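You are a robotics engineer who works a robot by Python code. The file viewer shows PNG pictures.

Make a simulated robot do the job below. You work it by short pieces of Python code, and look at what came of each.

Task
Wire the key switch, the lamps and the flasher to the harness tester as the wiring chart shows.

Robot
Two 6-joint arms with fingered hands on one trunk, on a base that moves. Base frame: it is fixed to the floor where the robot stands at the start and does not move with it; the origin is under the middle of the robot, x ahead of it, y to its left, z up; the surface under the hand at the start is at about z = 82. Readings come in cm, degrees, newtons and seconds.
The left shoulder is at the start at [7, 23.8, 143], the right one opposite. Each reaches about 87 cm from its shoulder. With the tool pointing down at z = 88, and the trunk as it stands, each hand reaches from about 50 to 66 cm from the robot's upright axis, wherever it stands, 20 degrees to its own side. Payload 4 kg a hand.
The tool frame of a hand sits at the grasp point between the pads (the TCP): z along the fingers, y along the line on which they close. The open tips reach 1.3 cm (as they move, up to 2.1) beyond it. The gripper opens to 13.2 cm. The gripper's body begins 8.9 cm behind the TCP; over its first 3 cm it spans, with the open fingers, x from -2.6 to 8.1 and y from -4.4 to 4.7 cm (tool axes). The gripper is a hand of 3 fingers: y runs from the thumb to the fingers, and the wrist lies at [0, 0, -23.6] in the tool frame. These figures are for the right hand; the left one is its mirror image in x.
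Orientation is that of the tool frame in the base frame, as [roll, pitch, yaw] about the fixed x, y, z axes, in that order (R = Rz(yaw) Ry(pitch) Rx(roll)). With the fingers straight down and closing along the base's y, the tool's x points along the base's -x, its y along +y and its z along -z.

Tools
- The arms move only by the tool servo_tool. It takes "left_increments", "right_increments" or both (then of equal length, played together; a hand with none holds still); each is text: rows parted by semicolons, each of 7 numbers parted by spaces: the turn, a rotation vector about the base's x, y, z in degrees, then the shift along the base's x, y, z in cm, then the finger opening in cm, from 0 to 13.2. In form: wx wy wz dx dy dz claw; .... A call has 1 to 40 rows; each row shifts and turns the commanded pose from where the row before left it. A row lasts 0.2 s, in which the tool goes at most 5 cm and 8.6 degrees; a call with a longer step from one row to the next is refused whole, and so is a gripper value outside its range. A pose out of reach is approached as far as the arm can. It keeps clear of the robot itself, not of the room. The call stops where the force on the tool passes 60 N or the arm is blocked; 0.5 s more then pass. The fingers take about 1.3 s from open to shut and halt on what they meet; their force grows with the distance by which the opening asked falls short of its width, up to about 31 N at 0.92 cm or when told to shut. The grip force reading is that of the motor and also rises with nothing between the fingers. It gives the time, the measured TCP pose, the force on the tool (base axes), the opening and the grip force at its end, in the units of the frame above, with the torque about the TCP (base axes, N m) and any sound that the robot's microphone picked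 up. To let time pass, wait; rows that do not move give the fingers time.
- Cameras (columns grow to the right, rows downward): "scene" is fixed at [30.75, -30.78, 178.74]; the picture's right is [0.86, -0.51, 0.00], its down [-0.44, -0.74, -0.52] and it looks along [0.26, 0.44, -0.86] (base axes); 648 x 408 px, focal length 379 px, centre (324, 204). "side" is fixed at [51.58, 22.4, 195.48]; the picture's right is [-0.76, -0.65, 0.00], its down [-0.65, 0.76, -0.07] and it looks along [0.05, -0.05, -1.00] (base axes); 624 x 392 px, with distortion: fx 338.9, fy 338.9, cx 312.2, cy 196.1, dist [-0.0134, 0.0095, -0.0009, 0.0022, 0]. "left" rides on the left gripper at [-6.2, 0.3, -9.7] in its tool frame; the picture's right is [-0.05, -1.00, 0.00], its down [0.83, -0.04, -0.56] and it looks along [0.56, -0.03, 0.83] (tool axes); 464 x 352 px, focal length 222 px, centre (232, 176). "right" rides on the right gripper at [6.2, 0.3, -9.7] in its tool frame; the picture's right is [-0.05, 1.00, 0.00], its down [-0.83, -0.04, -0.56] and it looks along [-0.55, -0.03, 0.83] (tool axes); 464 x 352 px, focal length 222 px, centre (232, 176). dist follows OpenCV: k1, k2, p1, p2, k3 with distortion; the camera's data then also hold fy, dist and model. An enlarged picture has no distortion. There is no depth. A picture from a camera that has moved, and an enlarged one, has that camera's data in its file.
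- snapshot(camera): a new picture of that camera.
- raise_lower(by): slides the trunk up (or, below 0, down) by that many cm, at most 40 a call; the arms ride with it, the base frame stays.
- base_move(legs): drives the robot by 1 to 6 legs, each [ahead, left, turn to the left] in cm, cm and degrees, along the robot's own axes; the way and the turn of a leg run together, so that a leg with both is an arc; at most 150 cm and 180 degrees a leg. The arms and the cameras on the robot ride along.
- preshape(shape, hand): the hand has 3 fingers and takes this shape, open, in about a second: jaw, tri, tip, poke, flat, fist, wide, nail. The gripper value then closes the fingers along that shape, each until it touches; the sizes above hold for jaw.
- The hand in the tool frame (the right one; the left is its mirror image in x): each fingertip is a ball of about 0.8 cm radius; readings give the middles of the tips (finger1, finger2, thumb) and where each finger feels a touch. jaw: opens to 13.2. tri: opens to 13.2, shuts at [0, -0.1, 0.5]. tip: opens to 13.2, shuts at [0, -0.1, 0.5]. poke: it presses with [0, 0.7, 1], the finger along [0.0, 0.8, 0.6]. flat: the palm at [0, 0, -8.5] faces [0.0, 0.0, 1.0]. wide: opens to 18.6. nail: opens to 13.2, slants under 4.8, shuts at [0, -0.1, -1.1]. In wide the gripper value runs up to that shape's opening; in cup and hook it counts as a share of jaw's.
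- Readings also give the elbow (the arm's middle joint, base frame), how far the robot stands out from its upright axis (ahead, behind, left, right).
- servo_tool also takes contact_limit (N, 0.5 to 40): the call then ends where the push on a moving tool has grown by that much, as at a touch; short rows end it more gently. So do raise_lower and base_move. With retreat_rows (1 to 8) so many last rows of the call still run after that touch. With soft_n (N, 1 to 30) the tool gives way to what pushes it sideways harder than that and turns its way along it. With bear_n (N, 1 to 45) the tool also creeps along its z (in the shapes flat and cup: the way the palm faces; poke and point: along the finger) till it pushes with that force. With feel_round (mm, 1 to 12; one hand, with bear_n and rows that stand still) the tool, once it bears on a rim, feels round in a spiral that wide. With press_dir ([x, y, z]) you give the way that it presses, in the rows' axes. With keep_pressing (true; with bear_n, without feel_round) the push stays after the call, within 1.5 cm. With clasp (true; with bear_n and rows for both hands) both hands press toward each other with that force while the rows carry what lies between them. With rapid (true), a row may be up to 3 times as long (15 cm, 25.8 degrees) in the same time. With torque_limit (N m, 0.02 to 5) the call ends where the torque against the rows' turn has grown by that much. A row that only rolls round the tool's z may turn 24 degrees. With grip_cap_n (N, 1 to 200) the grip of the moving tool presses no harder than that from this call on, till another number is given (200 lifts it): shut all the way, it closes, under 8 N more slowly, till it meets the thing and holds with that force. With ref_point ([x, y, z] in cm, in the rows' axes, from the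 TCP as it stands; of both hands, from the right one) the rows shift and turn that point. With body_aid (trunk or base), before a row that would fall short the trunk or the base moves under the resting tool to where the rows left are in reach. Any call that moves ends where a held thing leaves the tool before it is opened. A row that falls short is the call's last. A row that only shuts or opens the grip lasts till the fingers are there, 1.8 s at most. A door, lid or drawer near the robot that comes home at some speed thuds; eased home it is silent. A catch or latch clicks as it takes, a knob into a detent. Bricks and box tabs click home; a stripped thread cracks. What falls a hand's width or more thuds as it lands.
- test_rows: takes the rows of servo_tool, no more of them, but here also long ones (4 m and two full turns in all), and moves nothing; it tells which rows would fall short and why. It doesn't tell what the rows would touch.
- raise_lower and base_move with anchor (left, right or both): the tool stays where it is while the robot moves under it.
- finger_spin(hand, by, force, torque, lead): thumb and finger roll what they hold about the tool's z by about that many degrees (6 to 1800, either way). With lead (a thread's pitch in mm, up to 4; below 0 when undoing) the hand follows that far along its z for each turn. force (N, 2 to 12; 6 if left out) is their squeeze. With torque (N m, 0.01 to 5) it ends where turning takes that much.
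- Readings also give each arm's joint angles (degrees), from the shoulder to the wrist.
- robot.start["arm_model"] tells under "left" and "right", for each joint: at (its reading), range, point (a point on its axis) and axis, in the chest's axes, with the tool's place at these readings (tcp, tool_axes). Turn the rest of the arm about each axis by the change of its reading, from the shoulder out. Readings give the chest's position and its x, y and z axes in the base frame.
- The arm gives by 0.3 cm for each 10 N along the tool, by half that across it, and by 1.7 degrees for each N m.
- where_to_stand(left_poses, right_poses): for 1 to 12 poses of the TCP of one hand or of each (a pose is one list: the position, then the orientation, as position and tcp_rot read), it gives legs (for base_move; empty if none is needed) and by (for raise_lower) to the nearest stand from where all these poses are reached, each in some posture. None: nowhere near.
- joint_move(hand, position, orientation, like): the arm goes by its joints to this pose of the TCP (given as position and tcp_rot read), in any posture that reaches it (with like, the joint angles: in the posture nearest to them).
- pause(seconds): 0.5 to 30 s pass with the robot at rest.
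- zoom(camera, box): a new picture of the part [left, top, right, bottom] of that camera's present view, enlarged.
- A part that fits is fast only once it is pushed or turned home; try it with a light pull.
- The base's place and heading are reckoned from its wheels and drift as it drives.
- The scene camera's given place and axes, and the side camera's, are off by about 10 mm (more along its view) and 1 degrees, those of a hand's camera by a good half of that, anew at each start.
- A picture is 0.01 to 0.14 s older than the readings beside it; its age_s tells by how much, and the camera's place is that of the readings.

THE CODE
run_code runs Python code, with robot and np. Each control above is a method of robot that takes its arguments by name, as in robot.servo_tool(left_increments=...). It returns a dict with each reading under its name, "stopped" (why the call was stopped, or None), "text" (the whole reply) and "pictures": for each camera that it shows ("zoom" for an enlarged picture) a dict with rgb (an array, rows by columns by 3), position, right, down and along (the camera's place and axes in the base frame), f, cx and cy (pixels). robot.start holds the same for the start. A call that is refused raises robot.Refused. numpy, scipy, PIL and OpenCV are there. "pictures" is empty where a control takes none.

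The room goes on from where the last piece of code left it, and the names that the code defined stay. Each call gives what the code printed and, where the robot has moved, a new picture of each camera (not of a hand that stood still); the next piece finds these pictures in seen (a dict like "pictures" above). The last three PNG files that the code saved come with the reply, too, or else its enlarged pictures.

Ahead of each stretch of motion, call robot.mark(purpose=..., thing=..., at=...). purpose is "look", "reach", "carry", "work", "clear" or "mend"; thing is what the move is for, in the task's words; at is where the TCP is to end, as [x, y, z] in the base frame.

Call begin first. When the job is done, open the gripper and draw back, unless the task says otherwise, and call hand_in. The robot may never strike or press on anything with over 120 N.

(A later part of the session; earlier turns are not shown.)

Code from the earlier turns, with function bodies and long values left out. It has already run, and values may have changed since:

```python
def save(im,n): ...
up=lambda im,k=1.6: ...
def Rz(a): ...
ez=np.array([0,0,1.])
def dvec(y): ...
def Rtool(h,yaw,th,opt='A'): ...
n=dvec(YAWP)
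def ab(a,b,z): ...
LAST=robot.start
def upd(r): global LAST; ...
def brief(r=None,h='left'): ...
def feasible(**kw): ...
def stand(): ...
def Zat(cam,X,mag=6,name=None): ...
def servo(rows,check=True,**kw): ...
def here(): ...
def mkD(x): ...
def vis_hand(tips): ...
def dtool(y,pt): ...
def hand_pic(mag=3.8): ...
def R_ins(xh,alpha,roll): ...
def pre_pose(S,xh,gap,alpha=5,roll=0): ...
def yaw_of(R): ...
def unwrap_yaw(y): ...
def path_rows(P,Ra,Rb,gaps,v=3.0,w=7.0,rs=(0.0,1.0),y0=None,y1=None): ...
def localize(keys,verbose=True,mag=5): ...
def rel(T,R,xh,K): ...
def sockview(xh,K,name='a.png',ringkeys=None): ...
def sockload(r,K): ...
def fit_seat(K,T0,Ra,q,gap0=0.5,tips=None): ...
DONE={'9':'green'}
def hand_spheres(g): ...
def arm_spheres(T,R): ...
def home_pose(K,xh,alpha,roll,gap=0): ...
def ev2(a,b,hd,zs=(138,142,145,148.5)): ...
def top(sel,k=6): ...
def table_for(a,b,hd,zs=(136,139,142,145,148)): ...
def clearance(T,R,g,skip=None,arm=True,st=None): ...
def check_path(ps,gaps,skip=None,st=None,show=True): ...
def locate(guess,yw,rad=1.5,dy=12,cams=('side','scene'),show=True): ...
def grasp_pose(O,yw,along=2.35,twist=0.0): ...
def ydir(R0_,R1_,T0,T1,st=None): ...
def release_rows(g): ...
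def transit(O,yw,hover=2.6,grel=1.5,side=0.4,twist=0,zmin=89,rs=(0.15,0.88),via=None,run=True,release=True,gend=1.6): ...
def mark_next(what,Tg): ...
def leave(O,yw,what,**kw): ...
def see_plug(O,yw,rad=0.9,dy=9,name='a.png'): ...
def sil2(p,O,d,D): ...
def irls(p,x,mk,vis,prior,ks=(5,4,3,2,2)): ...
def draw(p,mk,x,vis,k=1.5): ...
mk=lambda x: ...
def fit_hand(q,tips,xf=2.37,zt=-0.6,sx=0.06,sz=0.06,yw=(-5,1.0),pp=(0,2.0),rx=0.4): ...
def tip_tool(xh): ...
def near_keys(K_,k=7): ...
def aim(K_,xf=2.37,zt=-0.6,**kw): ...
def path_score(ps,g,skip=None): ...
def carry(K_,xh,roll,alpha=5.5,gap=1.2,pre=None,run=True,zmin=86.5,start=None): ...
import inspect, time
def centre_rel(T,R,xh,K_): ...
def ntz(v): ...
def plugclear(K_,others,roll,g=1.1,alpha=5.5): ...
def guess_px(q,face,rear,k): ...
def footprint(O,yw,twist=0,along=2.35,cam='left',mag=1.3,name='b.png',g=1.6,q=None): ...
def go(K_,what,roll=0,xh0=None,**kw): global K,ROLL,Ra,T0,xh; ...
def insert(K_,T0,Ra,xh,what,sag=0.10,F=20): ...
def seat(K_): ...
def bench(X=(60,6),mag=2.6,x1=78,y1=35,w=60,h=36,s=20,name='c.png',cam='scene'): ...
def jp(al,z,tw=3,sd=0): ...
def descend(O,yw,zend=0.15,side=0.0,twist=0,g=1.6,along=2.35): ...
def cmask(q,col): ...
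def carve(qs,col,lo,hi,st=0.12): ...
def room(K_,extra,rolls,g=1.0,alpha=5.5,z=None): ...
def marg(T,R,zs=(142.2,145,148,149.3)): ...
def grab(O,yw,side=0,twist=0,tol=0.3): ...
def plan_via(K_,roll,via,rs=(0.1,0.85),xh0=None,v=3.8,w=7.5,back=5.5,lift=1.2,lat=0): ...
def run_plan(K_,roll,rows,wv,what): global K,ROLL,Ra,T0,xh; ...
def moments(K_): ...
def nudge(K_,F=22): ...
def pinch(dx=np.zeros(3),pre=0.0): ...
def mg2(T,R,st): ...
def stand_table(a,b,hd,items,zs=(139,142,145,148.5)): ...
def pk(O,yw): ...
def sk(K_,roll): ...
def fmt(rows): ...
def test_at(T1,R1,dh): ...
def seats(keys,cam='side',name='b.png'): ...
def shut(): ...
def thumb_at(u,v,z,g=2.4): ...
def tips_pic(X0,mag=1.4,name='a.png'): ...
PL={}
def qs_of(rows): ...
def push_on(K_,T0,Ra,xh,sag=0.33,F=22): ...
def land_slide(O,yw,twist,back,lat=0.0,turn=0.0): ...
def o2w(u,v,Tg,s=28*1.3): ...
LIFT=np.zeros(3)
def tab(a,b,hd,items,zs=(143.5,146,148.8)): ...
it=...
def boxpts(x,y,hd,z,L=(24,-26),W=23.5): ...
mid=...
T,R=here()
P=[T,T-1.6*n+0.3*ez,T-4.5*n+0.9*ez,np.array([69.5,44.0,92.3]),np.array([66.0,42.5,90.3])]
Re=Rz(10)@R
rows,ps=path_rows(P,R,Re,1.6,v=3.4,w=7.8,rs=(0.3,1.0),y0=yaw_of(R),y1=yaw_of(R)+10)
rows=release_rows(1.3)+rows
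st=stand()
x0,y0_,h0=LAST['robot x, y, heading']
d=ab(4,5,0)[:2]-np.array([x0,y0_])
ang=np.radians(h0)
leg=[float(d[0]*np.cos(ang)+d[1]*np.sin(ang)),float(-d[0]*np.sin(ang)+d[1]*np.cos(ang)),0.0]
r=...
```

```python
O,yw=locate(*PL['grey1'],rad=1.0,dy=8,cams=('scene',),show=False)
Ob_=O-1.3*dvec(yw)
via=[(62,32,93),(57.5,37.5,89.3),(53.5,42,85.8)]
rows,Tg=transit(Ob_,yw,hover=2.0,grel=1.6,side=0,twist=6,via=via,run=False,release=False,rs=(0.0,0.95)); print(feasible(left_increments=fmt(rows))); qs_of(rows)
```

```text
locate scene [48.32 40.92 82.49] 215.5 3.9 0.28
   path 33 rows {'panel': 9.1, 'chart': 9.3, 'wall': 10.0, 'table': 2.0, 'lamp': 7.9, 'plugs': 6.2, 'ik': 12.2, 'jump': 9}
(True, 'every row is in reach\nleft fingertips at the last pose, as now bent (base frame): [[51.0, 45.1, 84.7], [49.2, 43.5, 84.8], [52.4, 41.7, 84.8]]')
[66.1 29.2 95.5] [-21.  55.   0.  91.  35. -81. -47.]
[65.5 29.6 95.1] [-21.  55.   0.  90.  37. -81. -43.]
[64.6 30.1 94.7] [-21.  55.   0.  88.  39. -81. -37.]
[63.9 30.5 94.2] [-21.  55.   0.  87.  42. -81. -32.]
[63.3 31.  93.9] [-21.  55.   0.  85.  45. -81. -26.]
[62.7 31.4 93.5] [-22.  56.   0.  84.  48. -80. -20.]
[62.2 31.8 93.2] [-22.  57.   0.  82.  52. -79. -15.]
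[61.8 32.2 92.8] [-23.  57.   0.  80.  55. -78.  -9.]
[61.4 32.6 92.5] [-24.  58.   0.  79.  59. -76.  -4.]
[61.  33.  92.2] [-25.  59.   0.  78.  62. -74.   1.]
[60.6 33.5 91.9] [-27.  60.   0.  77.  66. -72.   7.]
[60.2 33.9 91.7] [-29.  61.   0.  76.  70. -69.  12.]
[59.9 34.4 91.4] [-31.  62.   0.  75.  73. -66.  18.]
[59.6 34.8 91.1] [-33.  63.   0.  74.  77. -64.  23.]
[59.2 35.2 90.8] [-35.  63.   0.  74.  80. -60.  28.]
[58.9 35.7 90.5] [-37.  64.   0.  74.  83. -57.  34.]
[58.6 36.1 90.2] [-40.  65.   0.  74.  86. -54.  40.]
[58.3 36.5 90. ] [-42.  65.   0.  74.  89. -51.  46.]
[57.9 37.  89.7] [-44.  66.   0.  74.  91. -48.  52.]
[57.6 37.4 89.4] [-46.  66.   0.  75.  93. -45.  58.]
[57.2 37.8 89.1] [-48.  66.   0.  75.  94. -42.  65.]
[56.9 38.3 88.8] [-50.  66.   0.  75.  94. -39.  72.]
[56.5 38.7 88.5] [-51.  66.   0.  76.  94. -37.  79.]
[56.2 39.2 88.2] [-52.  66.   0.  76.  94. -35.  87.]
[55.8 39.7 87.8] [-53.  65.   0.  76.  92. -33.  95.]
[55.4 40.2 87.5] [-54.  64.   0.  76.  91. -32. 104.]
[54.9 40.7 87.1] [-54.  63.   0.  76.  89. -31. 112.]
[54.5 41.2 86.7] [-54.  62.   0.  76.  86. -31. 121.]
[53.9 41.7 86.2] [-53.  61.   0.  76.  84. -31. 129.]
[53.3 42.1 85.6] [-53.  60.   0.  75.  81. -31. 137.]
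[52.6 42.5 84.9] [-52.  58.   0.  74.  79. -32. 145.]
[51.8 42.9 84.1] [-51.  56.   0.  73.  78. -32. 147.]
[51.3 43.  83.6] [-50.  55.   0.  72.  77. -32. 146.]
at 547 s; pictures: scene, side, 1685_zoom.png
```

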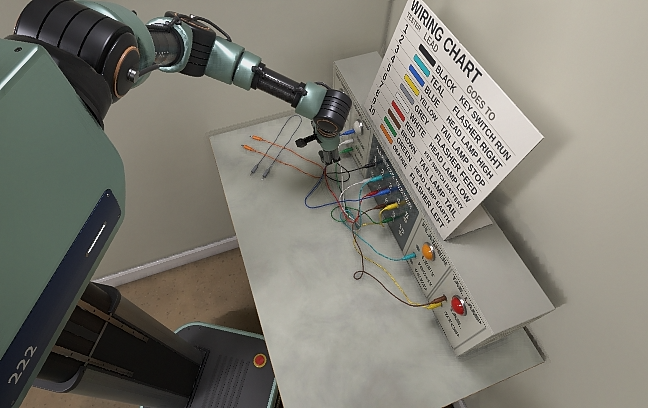

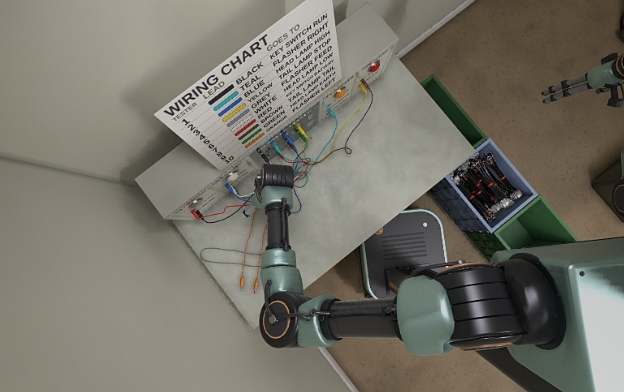

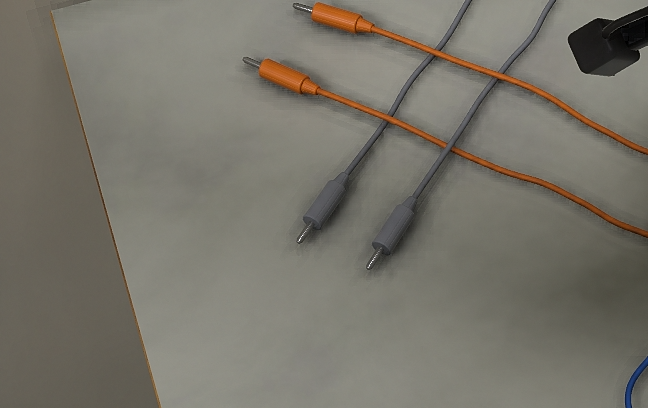

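```python
robot.mark(purpose='reach',thing='grey lead plug',at=[round(float(v),1) for v in grasp_pose(O,yw)[0]])
r=servo(rows); time.sleep(0.5); O,yw=see_plug(O,yw,rad=1.0,dy=9); footprint(O,yw,6,3.7)
```

```text
t 553.8 stop None | pos [51.12, 43.11, 83.64] rot [-179.9, 0.0, -138.8] F [-0.5, 0.5, -0.1] gap 1.73 grip 0.1 q [-51.1, 54.6, 0.0, 73.4, 76.2, -31.7, 147.5] chest 148.45
   seen [48.26 40.79 82.49] 214.7 4.8 0.55 in tool [3.69 0.11 1.14] TCP z cam/read 83.62 83.64
at 554 s; pictures: scene, left, side, a.png, b.png
```

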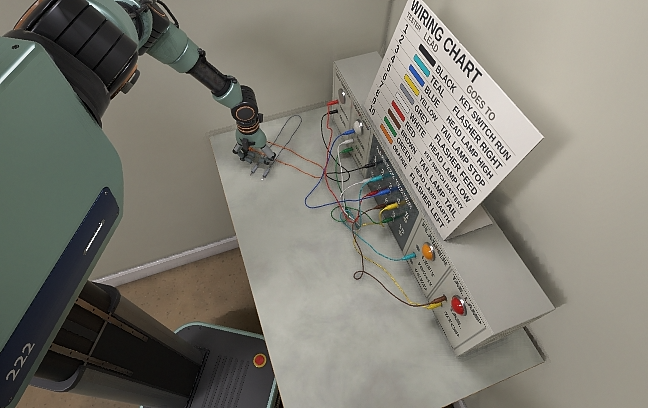

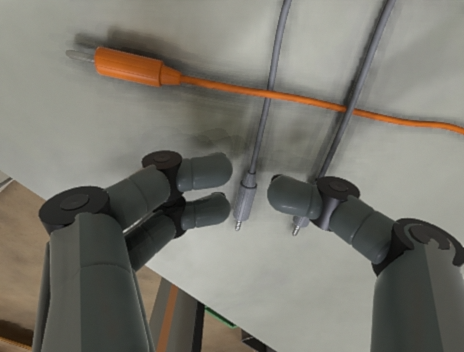

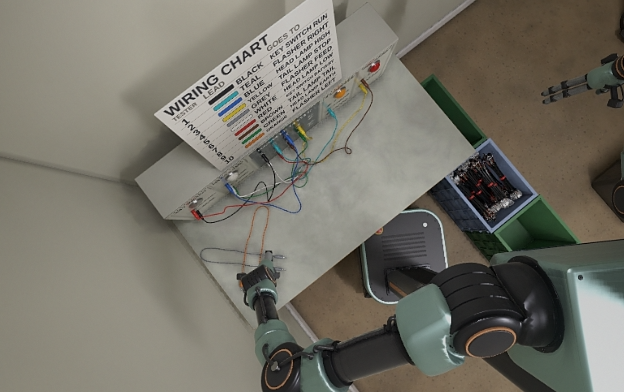

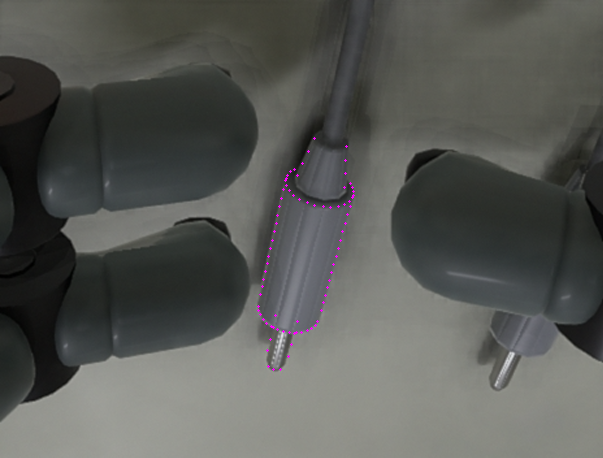

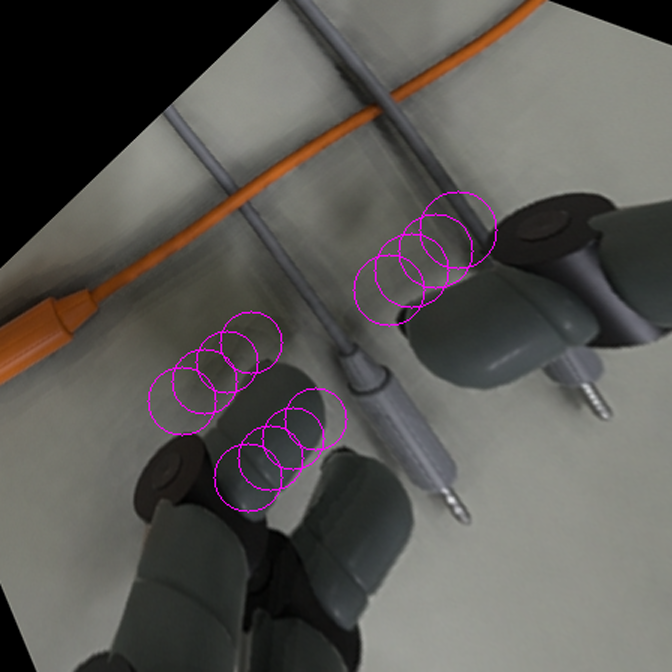

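```python
O,yw=land_slide(O,yw,6,1.35)
```

```text
t 555.4 stop None | pos [51.36, 42.85, 81.67] rot [-180.0, -0.1, -139.3] F [0.1, 0.7, 1.3] gap 1.65 grip 0.1 q [-45.0, 50.2, 0.0, 68.1, 74.1, -34.4, 142.6] chest 148.45
    ['left_touch: [[-1.2, 1.66, -0.28], -, [0.62, -3.77, -0.91]]']
t 557.6 stop None | pos [50.22, 42.13, 81.77] rot [-179.9, 0.0, -139.3] F [1.8, 1.9, 3.3] gap 1.65 grip 0.0 q [-47.1, 49.9, 0.0, 71.1, 71.2, -33.2, 146.4] chest 148.44
    ['left_touch: [-, -, [0.01, -1.64, -0.27]]']
   seen [48.38 40.75 82.49] 215.3 4.3 0.49 in tool [ 2.39  0.18 -0.76] TCP z cam/read 81.73 81.77
at 558 s; pictures: scene, left, side, a.png
```

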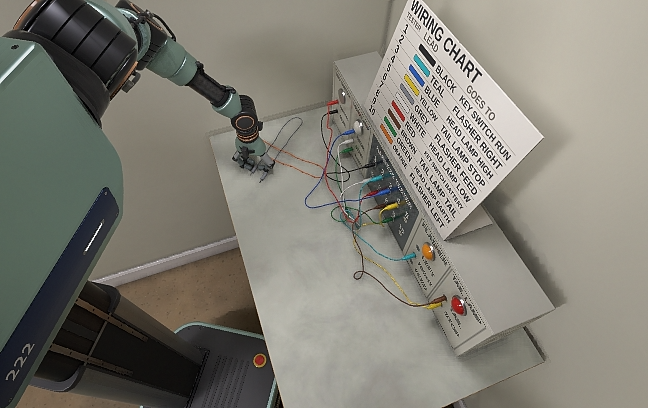

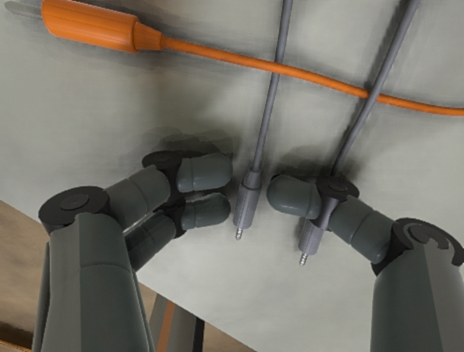

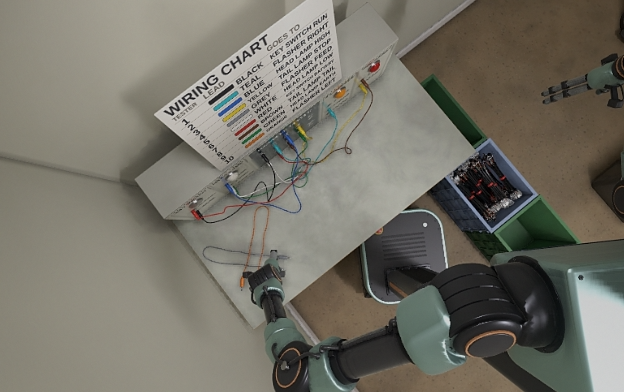

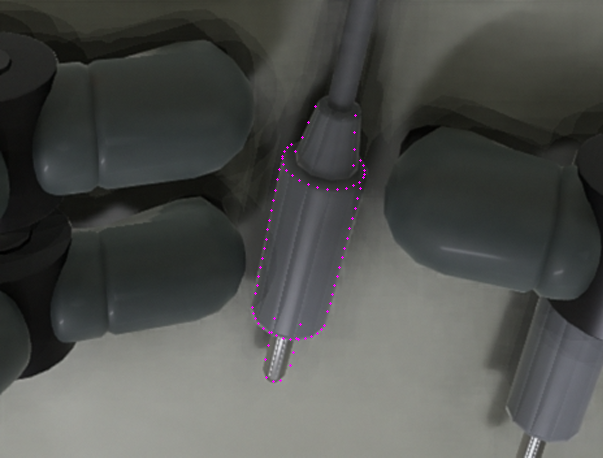

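```python
ok=pinch(); print(ok)
if ok:
    rows,ps,wv=plan_via('5',6,[(49.3,39,86.6),(49.5,31,89.3),(52,20,92),(56.5,8,94.3)],rs=(0.04,0.62),v=3.6,w=8.0,back=6.0,lift=1.2,lat=0.5)
    print(feasible(left_increments=fmt(rows))); qs_of(rows)
```

```text
t 560.4 stop None | pos [50.19, 42.11, 81.78] rot [-179.9, 0.0, -139.3] F [0.3, 1.1, 3.5] gap 1.65 grip 0.2 q [-47.1, 49.9, 0.0, 71.2, 71.2, -33.3, 146.5] chest 148.44
    ['left_touch: [[-1.19, 1.6, -0.41], [1.13, 1.6, -0.33], [-0.02, -1.67, -0.3]]']
t 562.4 stop None | pos [50.13, 42.24, 83.96] rot [-179.9, -0.1, -139.4] F [-0.1, 0.4, -0.1] gap 0.26 grip 13.2 q [-53.6, 55.2, 0.0, 77.4, 72.5, -30.7, 152.5] chest 148.44
    ['left_touch: [[-0.8, 0.25, -0.47], [0.83, 0.34, -0.52], [0.27, -0.65, -0.61]]']
   tips [[-1.17, 0.78, -1.07], [1.18, 0.87, -1.08], [-0.06, -1.2, -1.26]]
True
   path 39 rows {'panel': 3.2, 'chart': 4.0, 'wall': 9.8, 'table': 2.9, 'lamp': 3.9, 'plugs': 0.6, 'ik': 3.8, 'jump': 9}
(True, 'every row is in reach\nleft fingertips at the last pose, as now bent (base frame): [[66.2, -0.3, 94.7], [68.5, -1.0, 94.9], [67.8, 1.3, 95.2]]')
[50.  41.6 84.5] [-55.  57.   0.  79.  72. -31. 155.]
[49.5 40.4 85.7] [-58.  60.   0.  84.  69. -29. 162.]
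[49.3 39.1 86.6] [-61.  62.   0.  88.  66. -28. 160.]
[49.3 37.9 87.1] [-62.  64.   0.  91.  64. -28. 156.]
[49.3 36.9 87.5] [-62.  65.   0.  92.  63. -29. 152.]
[49.3 35.8 87.9] [-62.  66.   0.  94.  61. -29. 146.]
[49.4 34.9 88.2] [-62.  66.   0.  96.  61. -30. 141.]
[49.4 33.9 88.5] [-61.  67.   0.  97.  60. -32. 134.]
[49.4 33.  88.7] [-61.  67.   0.  98.  59. -33. 128.]
[49.5 32.2 89. ] [-60.  67.   0.  99.  59. -35. 121.]
[49.5 31.3 89.2] [-58.  67.   0. 100.  58. -37. 114.]
[49.5 30.6 89.4] [-57.  66.   0. 101.  57. -39. 107.]
[49.6 29.8 89.6] [-56.  66.   0. 102.  57. -42. 100.]
[49.7 29.  89.9] [-54.  65.   0. 102.  56. -44.  92.]
[49.8 28.3 90.1] [-52.  64.   0. 103.  55. -47.  85.]
[50.  27.5 90.2] [-51.  62.   0. 104.  54. -50.  77.]
[50.1 26.7 90.4] [-49.  61.   0. 104.  52. -53.  70.]
[50.3 26.  90.6] [-47.  59.   0. 105.  51. -56.  62.]
[50.5 25.2 90.8] [-45.  58.   0. 105.  49. -59.  55.]
[50.7 24.5 91. ] [-43.  56.   0. 106.  47. -62.  47.]
[50.9 23.7 91.2] [-41.  54.   0. 106.  45. -65.  40.]
[51.1 22.9 91.4] [-39.  52.   0. 107.  43. -68.  32.]
[51.4 22.1 91.5] [-37.  50.   0. 108.  41. -70.  24.]
[51.6 21.3 91.7] [-36.  48.   0. 108.  39. -73.  16.]
[51.9 20.5 91.9] [-34.  46.   0. 109.  37. -75.   8.]
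[52.1 19.7 92.1] [-33.  44.   0. 109.  34. -77.   0.]
[52.4 18.8 92.3] [-31.  43.   0. 110.  32. -79.  -8.]
[52.6 17.8 92.5] [-30.  41.   0. 110.  30. -80. -16.]
[52.9 16.8 92.7] [-28.  39.   0. 110.  27. -81. -24.]
[53.3 15.7 92.9] [-27.  36.   0. 111.  25. -83. -32.]
[53.7 14.4 93.2] [-25.  34.   0. 111.  23. -84. -41.]
[54.3 12.9 93.5] [-23.  32.   0. 111.  21. -85. -50.]
[55.5  9.9 94. ] [-17.  27.   0. 109.  17. -89. -54.]
[57.1  6.9 94.5] [-11.  22.   0. 105.  13. -93. -58.]
[59.2  4.1 94.8] [ -4.  18.   0. 100.  10. -94. -60.]
[61.8  1.8 95. ] [  2.  16.   0.  94.   8. -95. -62.]
[65.   0.8 94.2] [  8.  17.   0.  85.   8. -92. -65.]
[67.1  0.3 93.9] [ 12.  17.   0.  79.   8. -90. -66.]
[67.7  0.2 93.8] [ 13.  17.   0.  77.   9. -89. -66.]
at 562 s; pictures: scene, left, side, a.png
```

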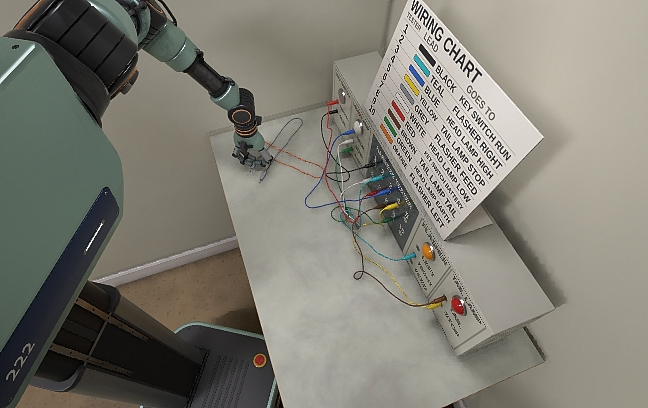

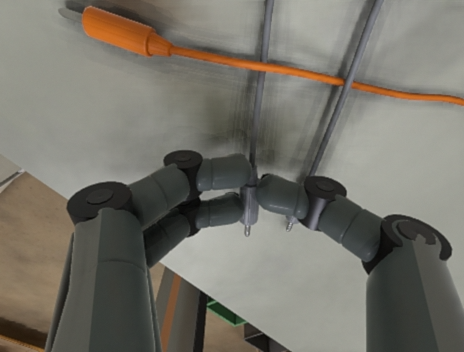

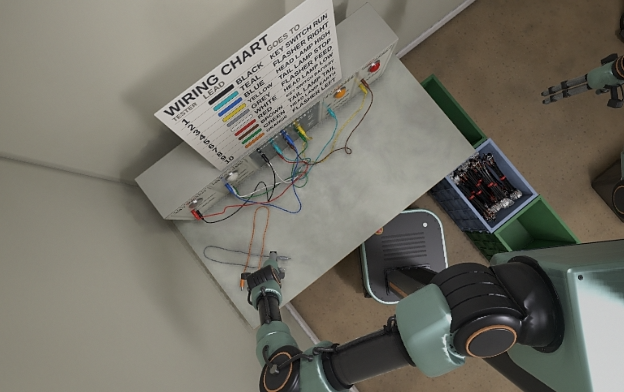

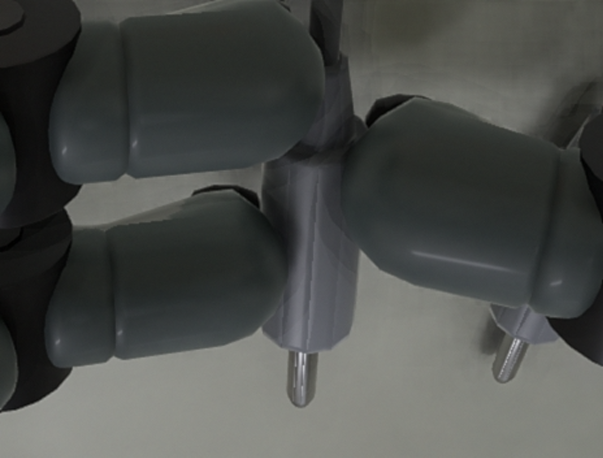

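```python
rows,ps,wv=plan_via('5',6,[(49.3,39,86.6),(49.5,31,89.3),(52,20,92),(56.5,8,94.3)],rs=(0.0,0.66),v=3.6,w=8.0,back=6.0,lift=1.2,lat=0.5)
Y=np.array([p[0][1] for p in ps[1:]]); i=int(np.argmax(Y<10.5))+1; print(i,len(rows))
K,ROLL='5',6
robot.mark(purpose='carry',thing='grey lead plug to tester socket 5',at=[round(float(v),1) for v in ps[-1][0]])
r=servo(rows[:i]); rest=rows[i:]
bench((56,34),2.2,x1=78,y1=64,w=56,h=40,s=20,name='c.png',cam='scene')
q=Zat('side',np.array([56,38,83.]),3.4); save(up(q['rgb'],1.8),'b.png')
```

```text
path 37 rows {'panel': 3.2, 'chart': 4.0, 'wall': 9.8, 'table': 2.7, 'lamp': 3.9, 'plugs': 0.6, 'ik': 3.9, 'jump': 9}
31 37
t 569.8 stop None | pos [55.2, 10.54, 93.79] rot [-173.5, -5.2, -15.5] F [-1.0, 0.6, 0.1] gap 0.17 grip 27.6 q [-19.2, 27.7, 0.0, 110.0, 17.8, -88.2, -53.4] chest 148.45
    ['left_touch: [[-0.79, 0.22, -0.43], [0.94, 0.35, -0.56], [0.19, -0.59, -0.61]]']
at 572 s; pictures: scene, left, side, c.png, b.png
```

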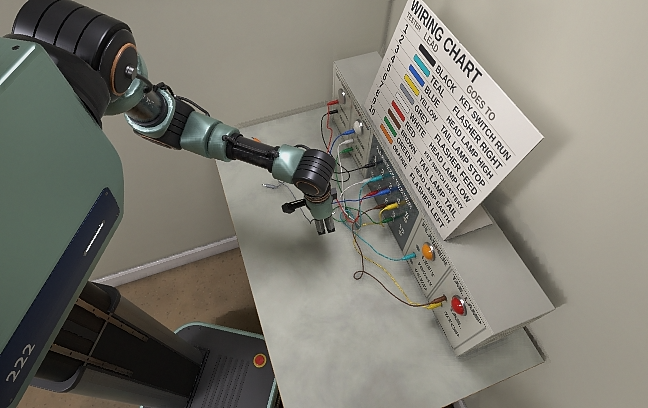

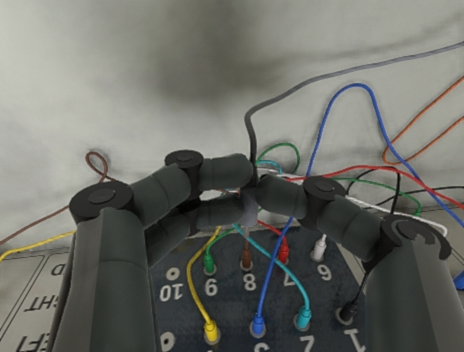

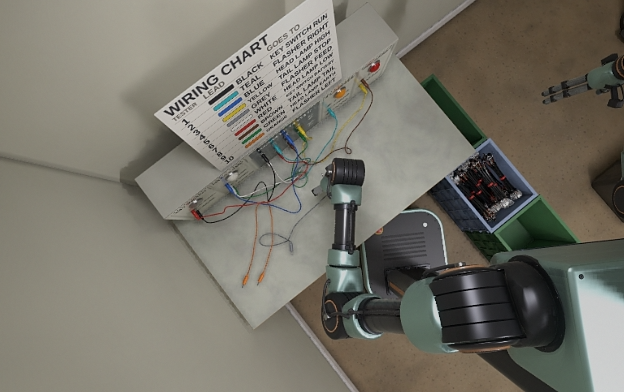

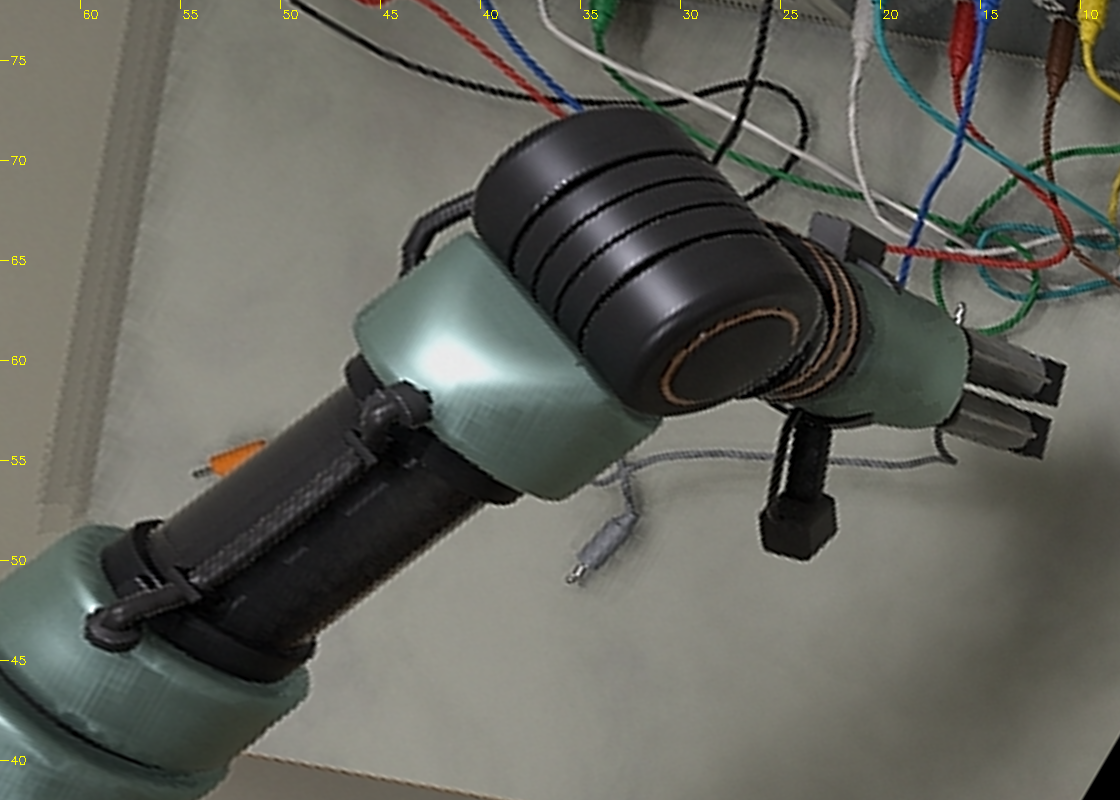

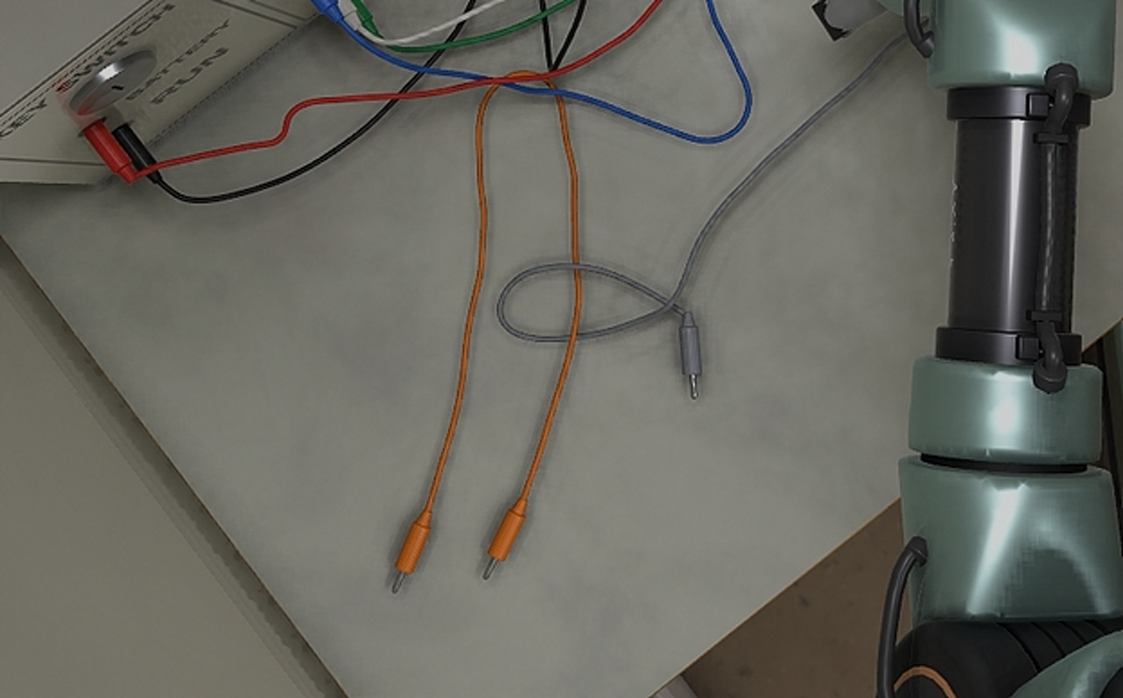

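```python
import inspect
print(K,ROLL,len(rest))
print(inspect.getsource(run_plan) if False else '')
r=servo(rest); time.sleep(0.6)
T0,Ra,xh=aim('5')
print(T0,xh)
```

```text
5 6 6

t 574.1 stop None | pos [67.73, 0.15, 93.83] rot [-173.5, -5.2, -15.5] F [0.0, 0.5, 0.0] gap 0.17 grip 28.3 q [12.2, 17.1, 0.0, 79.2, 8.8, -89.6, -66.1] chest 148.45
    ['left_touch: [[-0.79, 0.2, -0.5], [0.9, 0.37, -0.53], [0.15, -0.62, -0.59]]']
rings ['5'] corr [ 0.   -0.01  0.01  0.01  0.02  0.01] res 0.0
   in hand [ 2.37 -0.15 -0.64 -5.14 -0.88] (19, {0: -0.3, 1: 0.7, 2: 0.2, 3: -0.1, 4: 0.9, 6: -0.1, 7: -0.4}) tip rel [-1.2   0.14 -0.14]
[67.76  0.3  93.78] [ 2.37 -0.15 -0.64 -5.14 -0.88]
at 575 s; pictures: scene, left, side, a.png
```

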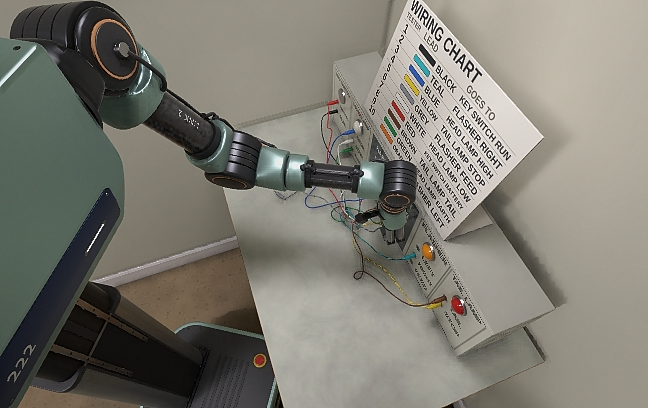

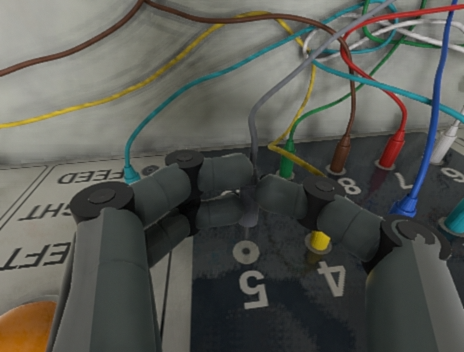

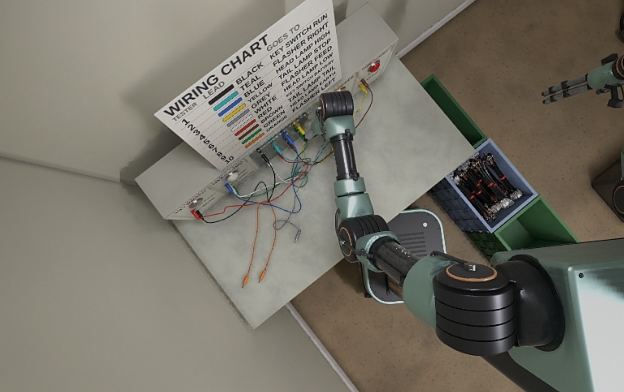

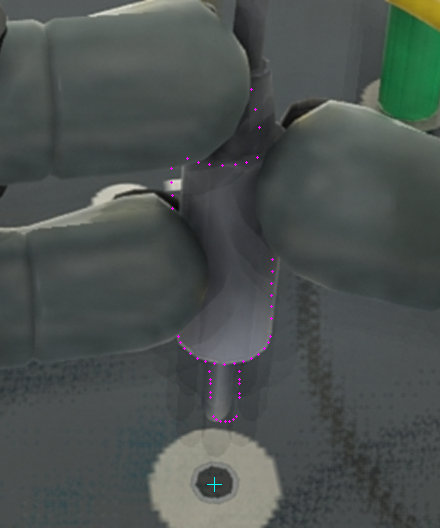

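```python
ok=insert('5',T0,Ra,xh,'grey lead plug into tester socket 5',sag=0.33,F=22)
print(ok)
```

```text
tip [-1.2   0.14 -0.14] centre [-4.96  0.15 -0.57] lateral after entry [ 0.   -0.01  0.77]
t 576.3 stop None | pos [69.17, -0.2, 93.98] rot [-173.5, -5.0, -15.6] F [-2.5, -0.2, -2.4] gap 0.15 grip 28.2 q [15.0, 17.5, 0.0, 75.6, 9.0, -89.0, -67.1] chest 148.44
    ['left_touch: [[-0.82, 0.19, -0.54], [0.89, 0.32, -0.37], [0.2, -0.61, -0.63]]']
   load n,t,z [-2.4 -0.6 -2.4]  moment at socket n,t,z [-0.02  0.01  0.06]
   depth 0.28 moved t,z -0.09 0.15
t 578.0 stop None | pos [70.17, -0.4, 94.48] rot [-173.6, -4.2, -15.3] F [-14.8, 1.6, -1.1] gap 0.0 grip 27.9 q [18.1, 17.7, 0.0, 71.6, 9.4, -89.0, -68.2] chest 148.53
    ['left_touch: [[-0.87, 0.11, -0.62], [1.15, 0.44, -0.54], [0.34, -0.5, -0.49]]', 'heard: snap']
   load n,t,z [-14.8  -1.1  -1.1]  moment at socket n,t,z [0.   0.   0.11]
   depth 1.3 moved t,z -0.11 0.65
True
at 578 s; pictures: scene, left, side
```

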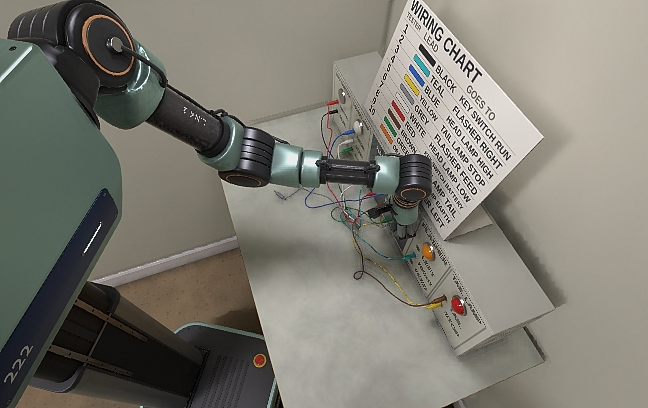

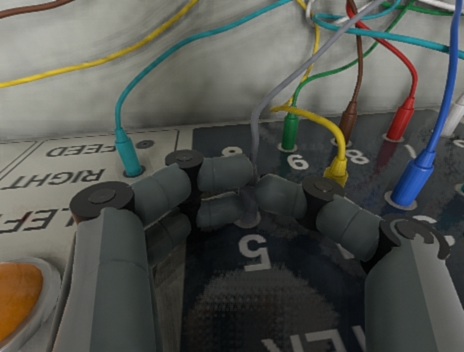

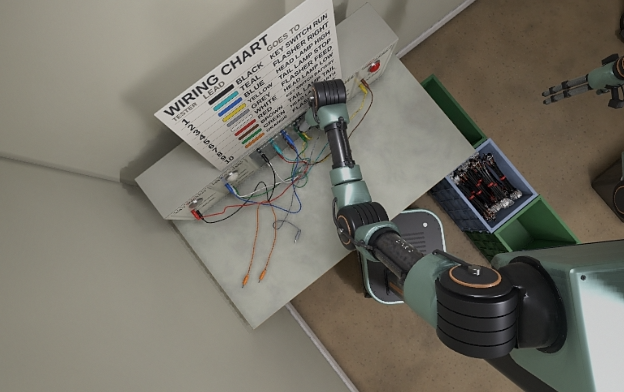

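```python
DONE['5']='grey'
z=robot.zoom(camera='side',box=[225,170,345,300])
save(z['pictures']['zoom']['rgb'],'a.png') if False else None
z2=robot.zoom(camera='side',box=[262,200,322,255])
import inspect
```

```text
at 578 s; pictures: 1737_zoom.png, 1738_zoom.png
```

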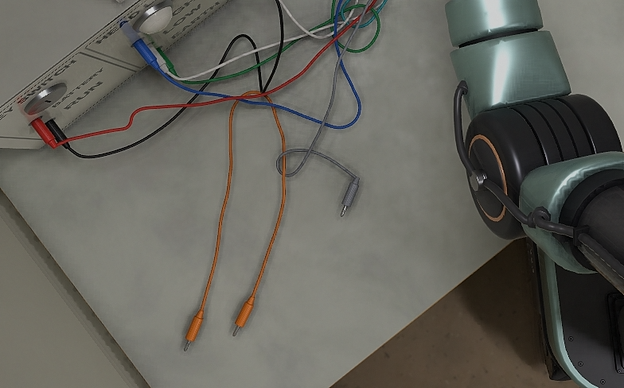

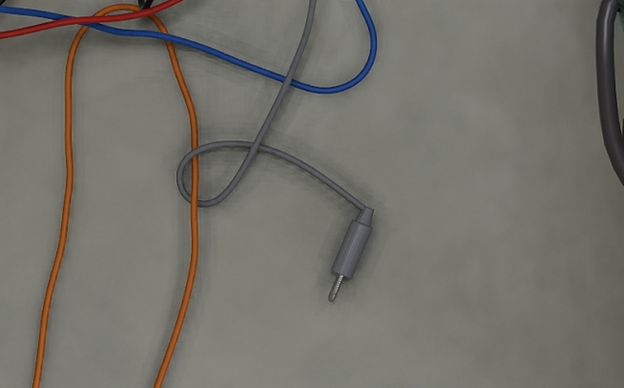

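```python
z=robot.zoom(camera='side',box=[272,210,302,240])
z=robot.zoom(camera='scene',box=[270,165,340,215])
O,yw=locate((49.8,34.8),135,rad=2.0,dy=25)
print(O,yw)
```

```text
locate side [50.12 32.78 82.49] 110.6 2.1 0.1
   locate scene [51.45 35.   82.49] 137.7 3.3 0.14
[51.45 35.   82.49] 137.74846249856236
at 578 s; pictures: l.png
```

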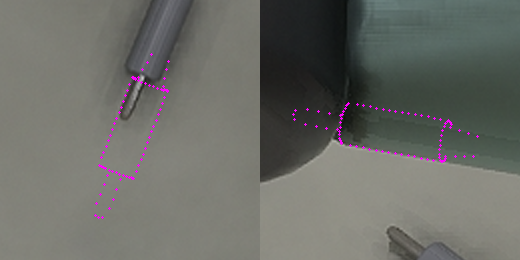

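```python
O,yw=locate((50.1,30.0),110,rad=1.5,dy=15)
print(O,yw)
z=robot.zoom(camera='side',box=[270,208,306,244])
from PIL import Image
Image.fromarray(z['pictures']['zoom']['rgb']).save('a.png')
z=robot.zoom(camera='scene',box=[265,165,345,215])
Image.fromarray(z['pictures']['zoom']['rgb']).save('b.png')
```

```text
locate side [51.39 30.3  82.49] 108.3 3.8 0.67
   locate scene [51.4  30.28 82.49] 109.0 4.7 0.28
[51.4  30.28 82.49] 108.97759474756103
at 578 s; pictures: l.png, a.png, b.png
```

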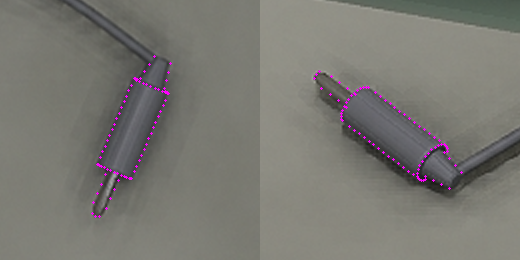

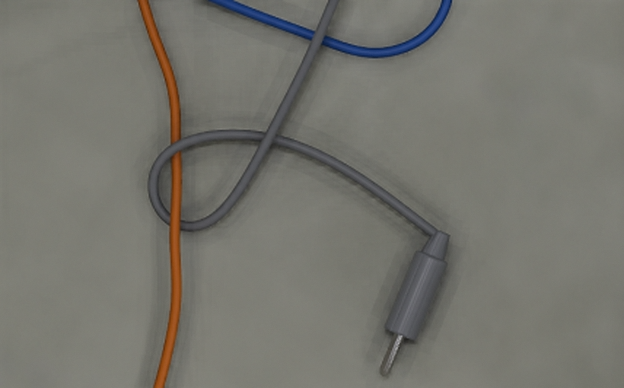

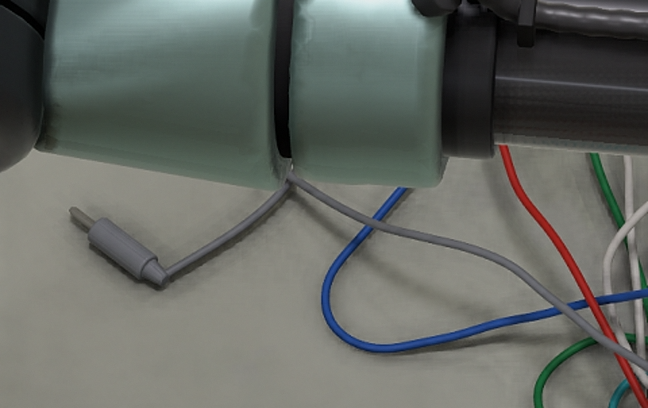

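```python
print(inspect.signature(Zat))
q=Zat('side',O,6)
footprint(O,yw,0,2.35,q=q,name='a.png')
footprint(O,yw,8,2.25,q=q,name='b.png')
print(here())
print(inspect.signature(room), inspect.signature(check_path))
try:
    print(room('5',{},[6],1.0))
except Exception as e: print(e)
rows=transit(O,yw,hover=2.2,grel=1.0,side=0,twist=6,via=[(56,12,95)],run=False)
```

```text
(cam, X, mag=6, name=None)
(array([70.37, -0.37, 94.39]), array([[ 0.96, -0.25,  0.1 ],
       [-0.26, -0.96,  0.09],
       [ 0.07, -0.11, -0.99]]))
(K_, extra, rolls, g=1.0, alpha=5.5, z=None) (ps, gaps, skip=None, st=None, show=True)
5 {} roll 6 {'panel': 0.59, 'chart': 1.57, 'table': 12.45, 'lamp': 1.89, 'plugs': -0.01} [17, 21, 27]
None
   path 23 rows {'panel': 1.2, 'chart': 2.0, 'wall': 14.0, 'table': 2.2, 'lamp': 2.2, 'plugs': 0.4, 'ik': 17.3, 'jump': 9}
at 578 s; pictures: a.png, b.png
```

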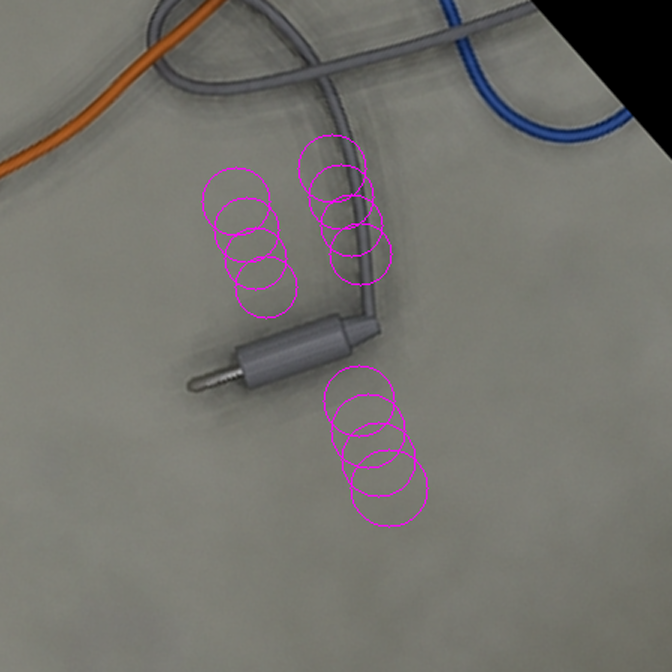

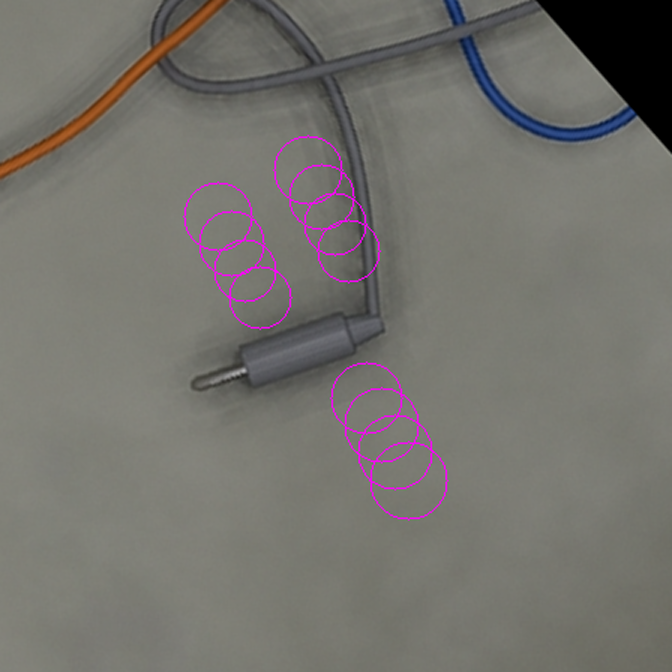

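```python
import dis
print(LIFT)
dis.dis(land_slide)
```

```text
[0. 0. 0.]
  1           RESUME                   0

  2           LOAD_GLOBAL              1 (descend + NULL)
              LOAD_FAST_LOAD_FAST      1 (O, yw)
              LOAD_CONST               1 (2.35)
              LOAD_FAST                3 (back)
              BINARY_OP                0 (+)
              LOAD_FAST                2 (twist)
              LOAD_CONST               2 (0.12)
              LOAD_CONST               3 (('along', 'twist', 'zend'))
              CALL_KW                  5
              UNPACK_SEQUENCE          2
              STORE_FAST_STORE_FAST  103 (rows, Tg)
              LOAD_GLOBAL              3 (servo + NULL)
              LOAD_FAST                6 (rows)
              CALL                     1
              STORE_FAST               8 (r)

  3           LOAD_GLOBAL              5 (here + NULL)
              CALL                     0
              UNPACK_SEQUENCE          2
              STORE_FAST_STORE_FAST  154 (T, R)
              LOAD_GLOBAL              7 (dvec + NULL)
              LOAD_FAST                1 (yw)
              CALL                     1
              STORE_FAST              11 (f)
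              LOAD_GLOBAL              7 (dvec + NULL)
              LOAD_FAST                1 (yw)
              LOAD_CONST               4 (90)
              BINARY_OP                0 (+)
              CALL                     1
              STORE_FAST              12 (l)

  4           LOAD_GLOBAL              9 (float + NULL)
              LOAD_GLOBAL             10 (np)
              LOAD_ATTR               13 (clip + NULL|self)
              LOAD_CONST               5 (0.5)
              LOAD_FAST                9 (T)
              LOAD_CONST               6 (2)
              BINARY_SUBSCR
              LOAD_GLOBAL             14 (LAST)
              LOAD_CONST               7 ('left_position')
              BINARY_SUBSCR
              LOAD_CONST               6 (2)
              BINARY_SUBSCR
              BINARY_OP                0 (+)
              BINARY_OP                5 (*)
              LOAD_CONST               8 (81.72)
              BINARY_OP               10 (-)
              LOAD_CONST               9 (0)
              LOAD_CONST              10 (0.25)
              CALL                     3
              CALL                     1
              STORE_FAST              13 (pre)

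  5           LOAD_GLOBAL             10 (np)
              LOAD_ATTR               16 (r_)
              LOAD_FAST                0 (O)
              LOAD_CONST               1 (2.35)
              LOAD_FAST               11 (f)
              BINARY_OP                5 (*)
              BINARY_OP               10 (-)
              LOAD_FAST                9 (T)
              BINARY_OP               10 (-)
              LOAD_CONST               0 (None)
              LOAD_CONST               6 (2)
              BINARY_SLICE
              LOAD_CONST               9 (0)
              BUILD_TUPLE              2
              BINARY_SUBSCR
              LOAD_FAST_LOAD_FAST     76 (lat, l)
              BINARY_OP                5 (*)
              BINARY_OP                0 (+)
              STORE_FAST              14 (e)
              LOAD_GLOBAL             19 (max + NULL)
              LOAD_CONST               6 (2)
              LOAD_GLOBAL             21 (int + NULL)
              LOAD_GLOBAL             10 (np)
              LOAD_ATTR               23 (ceil + NULL|self)
              LOAD_GLOBAL             10 (np)
              LOAD_ATTR               24 (linalg)
              LOAD_ATTR               27 (norm + NULL|self)
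              LOAD_FAST               14 (e)
              CALL                     1
              LOAD_CONST               5 (0.5)
              BINARY_OP               11 (/)
              CALL                     1
              CALL                     1
              CALL                     2
              STORE_FAST              15 (N)

  6           LOAD_GLOBAL              3 (servo + NULL)
              LOAD_CONST               9 (0)
              LOAD_CONST               9 (0)
              LOAD_CONST               9 (0)
              LOAD_CONST               9 (0)
              LOAD_CONST               9 (0)
              LOAD_FAST               13 (pre)
              UNARY_NEGATIVE
              LOAD_CONST              11 (1.6)
              BUILD_LIST               7
              BUILD_LIST               0
              LOAD_CONST              12 ((0, 0, 0, 0, 0, 0, 1.6))
              LIST_EXTEND              1
              BUILD_LIST               2
              LOAD_CONST               9 (0)
              LOAD_CONST               9 (0)
              LOAD_FAST_LOAD_FAST     95 (turn, N)
              BINARY_OP               11 (/)
              BUILD_LIST               3
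              LOAD_FAST_LOAD_FAST    239 (e, N)
              BINARY_OP               11 (/)
              LIST_EXTEND              1
              LOAD_CONST              11 (1.6)
              LIST_APPEND              1
              BUILD_LIST               1
              LOAD_FAST               15 (N)
              BINARY_OP                5 (*)
              BINARY_OP                0 (+)
              BUILD_LIST               0
              LOAD_CONST              12 ((0, 0, 0, 0, 0, 0, 1.6))
              LIST_EXTEND              1
              BUILD_LIST               1
              BINARY_OP                0 (+)
              LOAD_CONST              13 (2.5)
              LOAD_CONST              14 (('bear_n',))
              CALL_KW                  2
              STORE_FAST               8 (r)

  7           LOAD_GLOBAL             29 (see_plug + NULL)
              LOAD_FAST_LOAD_FAST      1 (O, yw)
              LOAD_CONST              15 (0.9)
              LOAD_CONST              16 (14)
              LOAD_CONST              17 (('rad', 'dy'))
              CALL_KW                  4
              RETURN_VALUE
at 578 s; pictures: none, as the robot has not moved
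```

```python
leave(O+0.5*dvec(yw),yw,'second plug of the grey lead',hover=2.2,grel=1.0,side=0,twist=8,via=[(56,12,95.5)])
time.sleep(0.5)
O,yw=see_plug(O,yw,0.9,9)
footprint(O,yw,8,1.9,name='b.png')
print(O,yw)
```

```text
path 23 rows {'panel': 1.2, 'chart': 2.0, 'wall': 13.6, 'table': 2.2, 'lamp': 2.2, 'plugs': 0.4, 'ik': 17.1, 'jump': 9}
   path 23 rows {'panel': 1.2, 'chart': 2.0, 'wall': 13.6, 'table': 2.2, 'lamp': 2.2, 'plugs': 0.4, 'ik': 17.1, 'jump': 9}
t 583.6 stop None | pos [51.73, 28.57, 84.14] rot [179.8, -0.8, 116.7] F [0.0, 0.4, 0.0] gap 1.56 grip 0.1 q [-39.7, 46.4, 0.0, 90.0, 45.7, -51.0, 69.8] chest 148.52
   seen [51.31 30.21 82.49] 109.1 4.4 0.36 in tool [1.61 0.25 1.72] TCP z cam/read 84.19 84.14
[51.31 30.21 82.49] 109.07566032164348
at 584 s; pictures: scene, left, side, a.png, b.png
```

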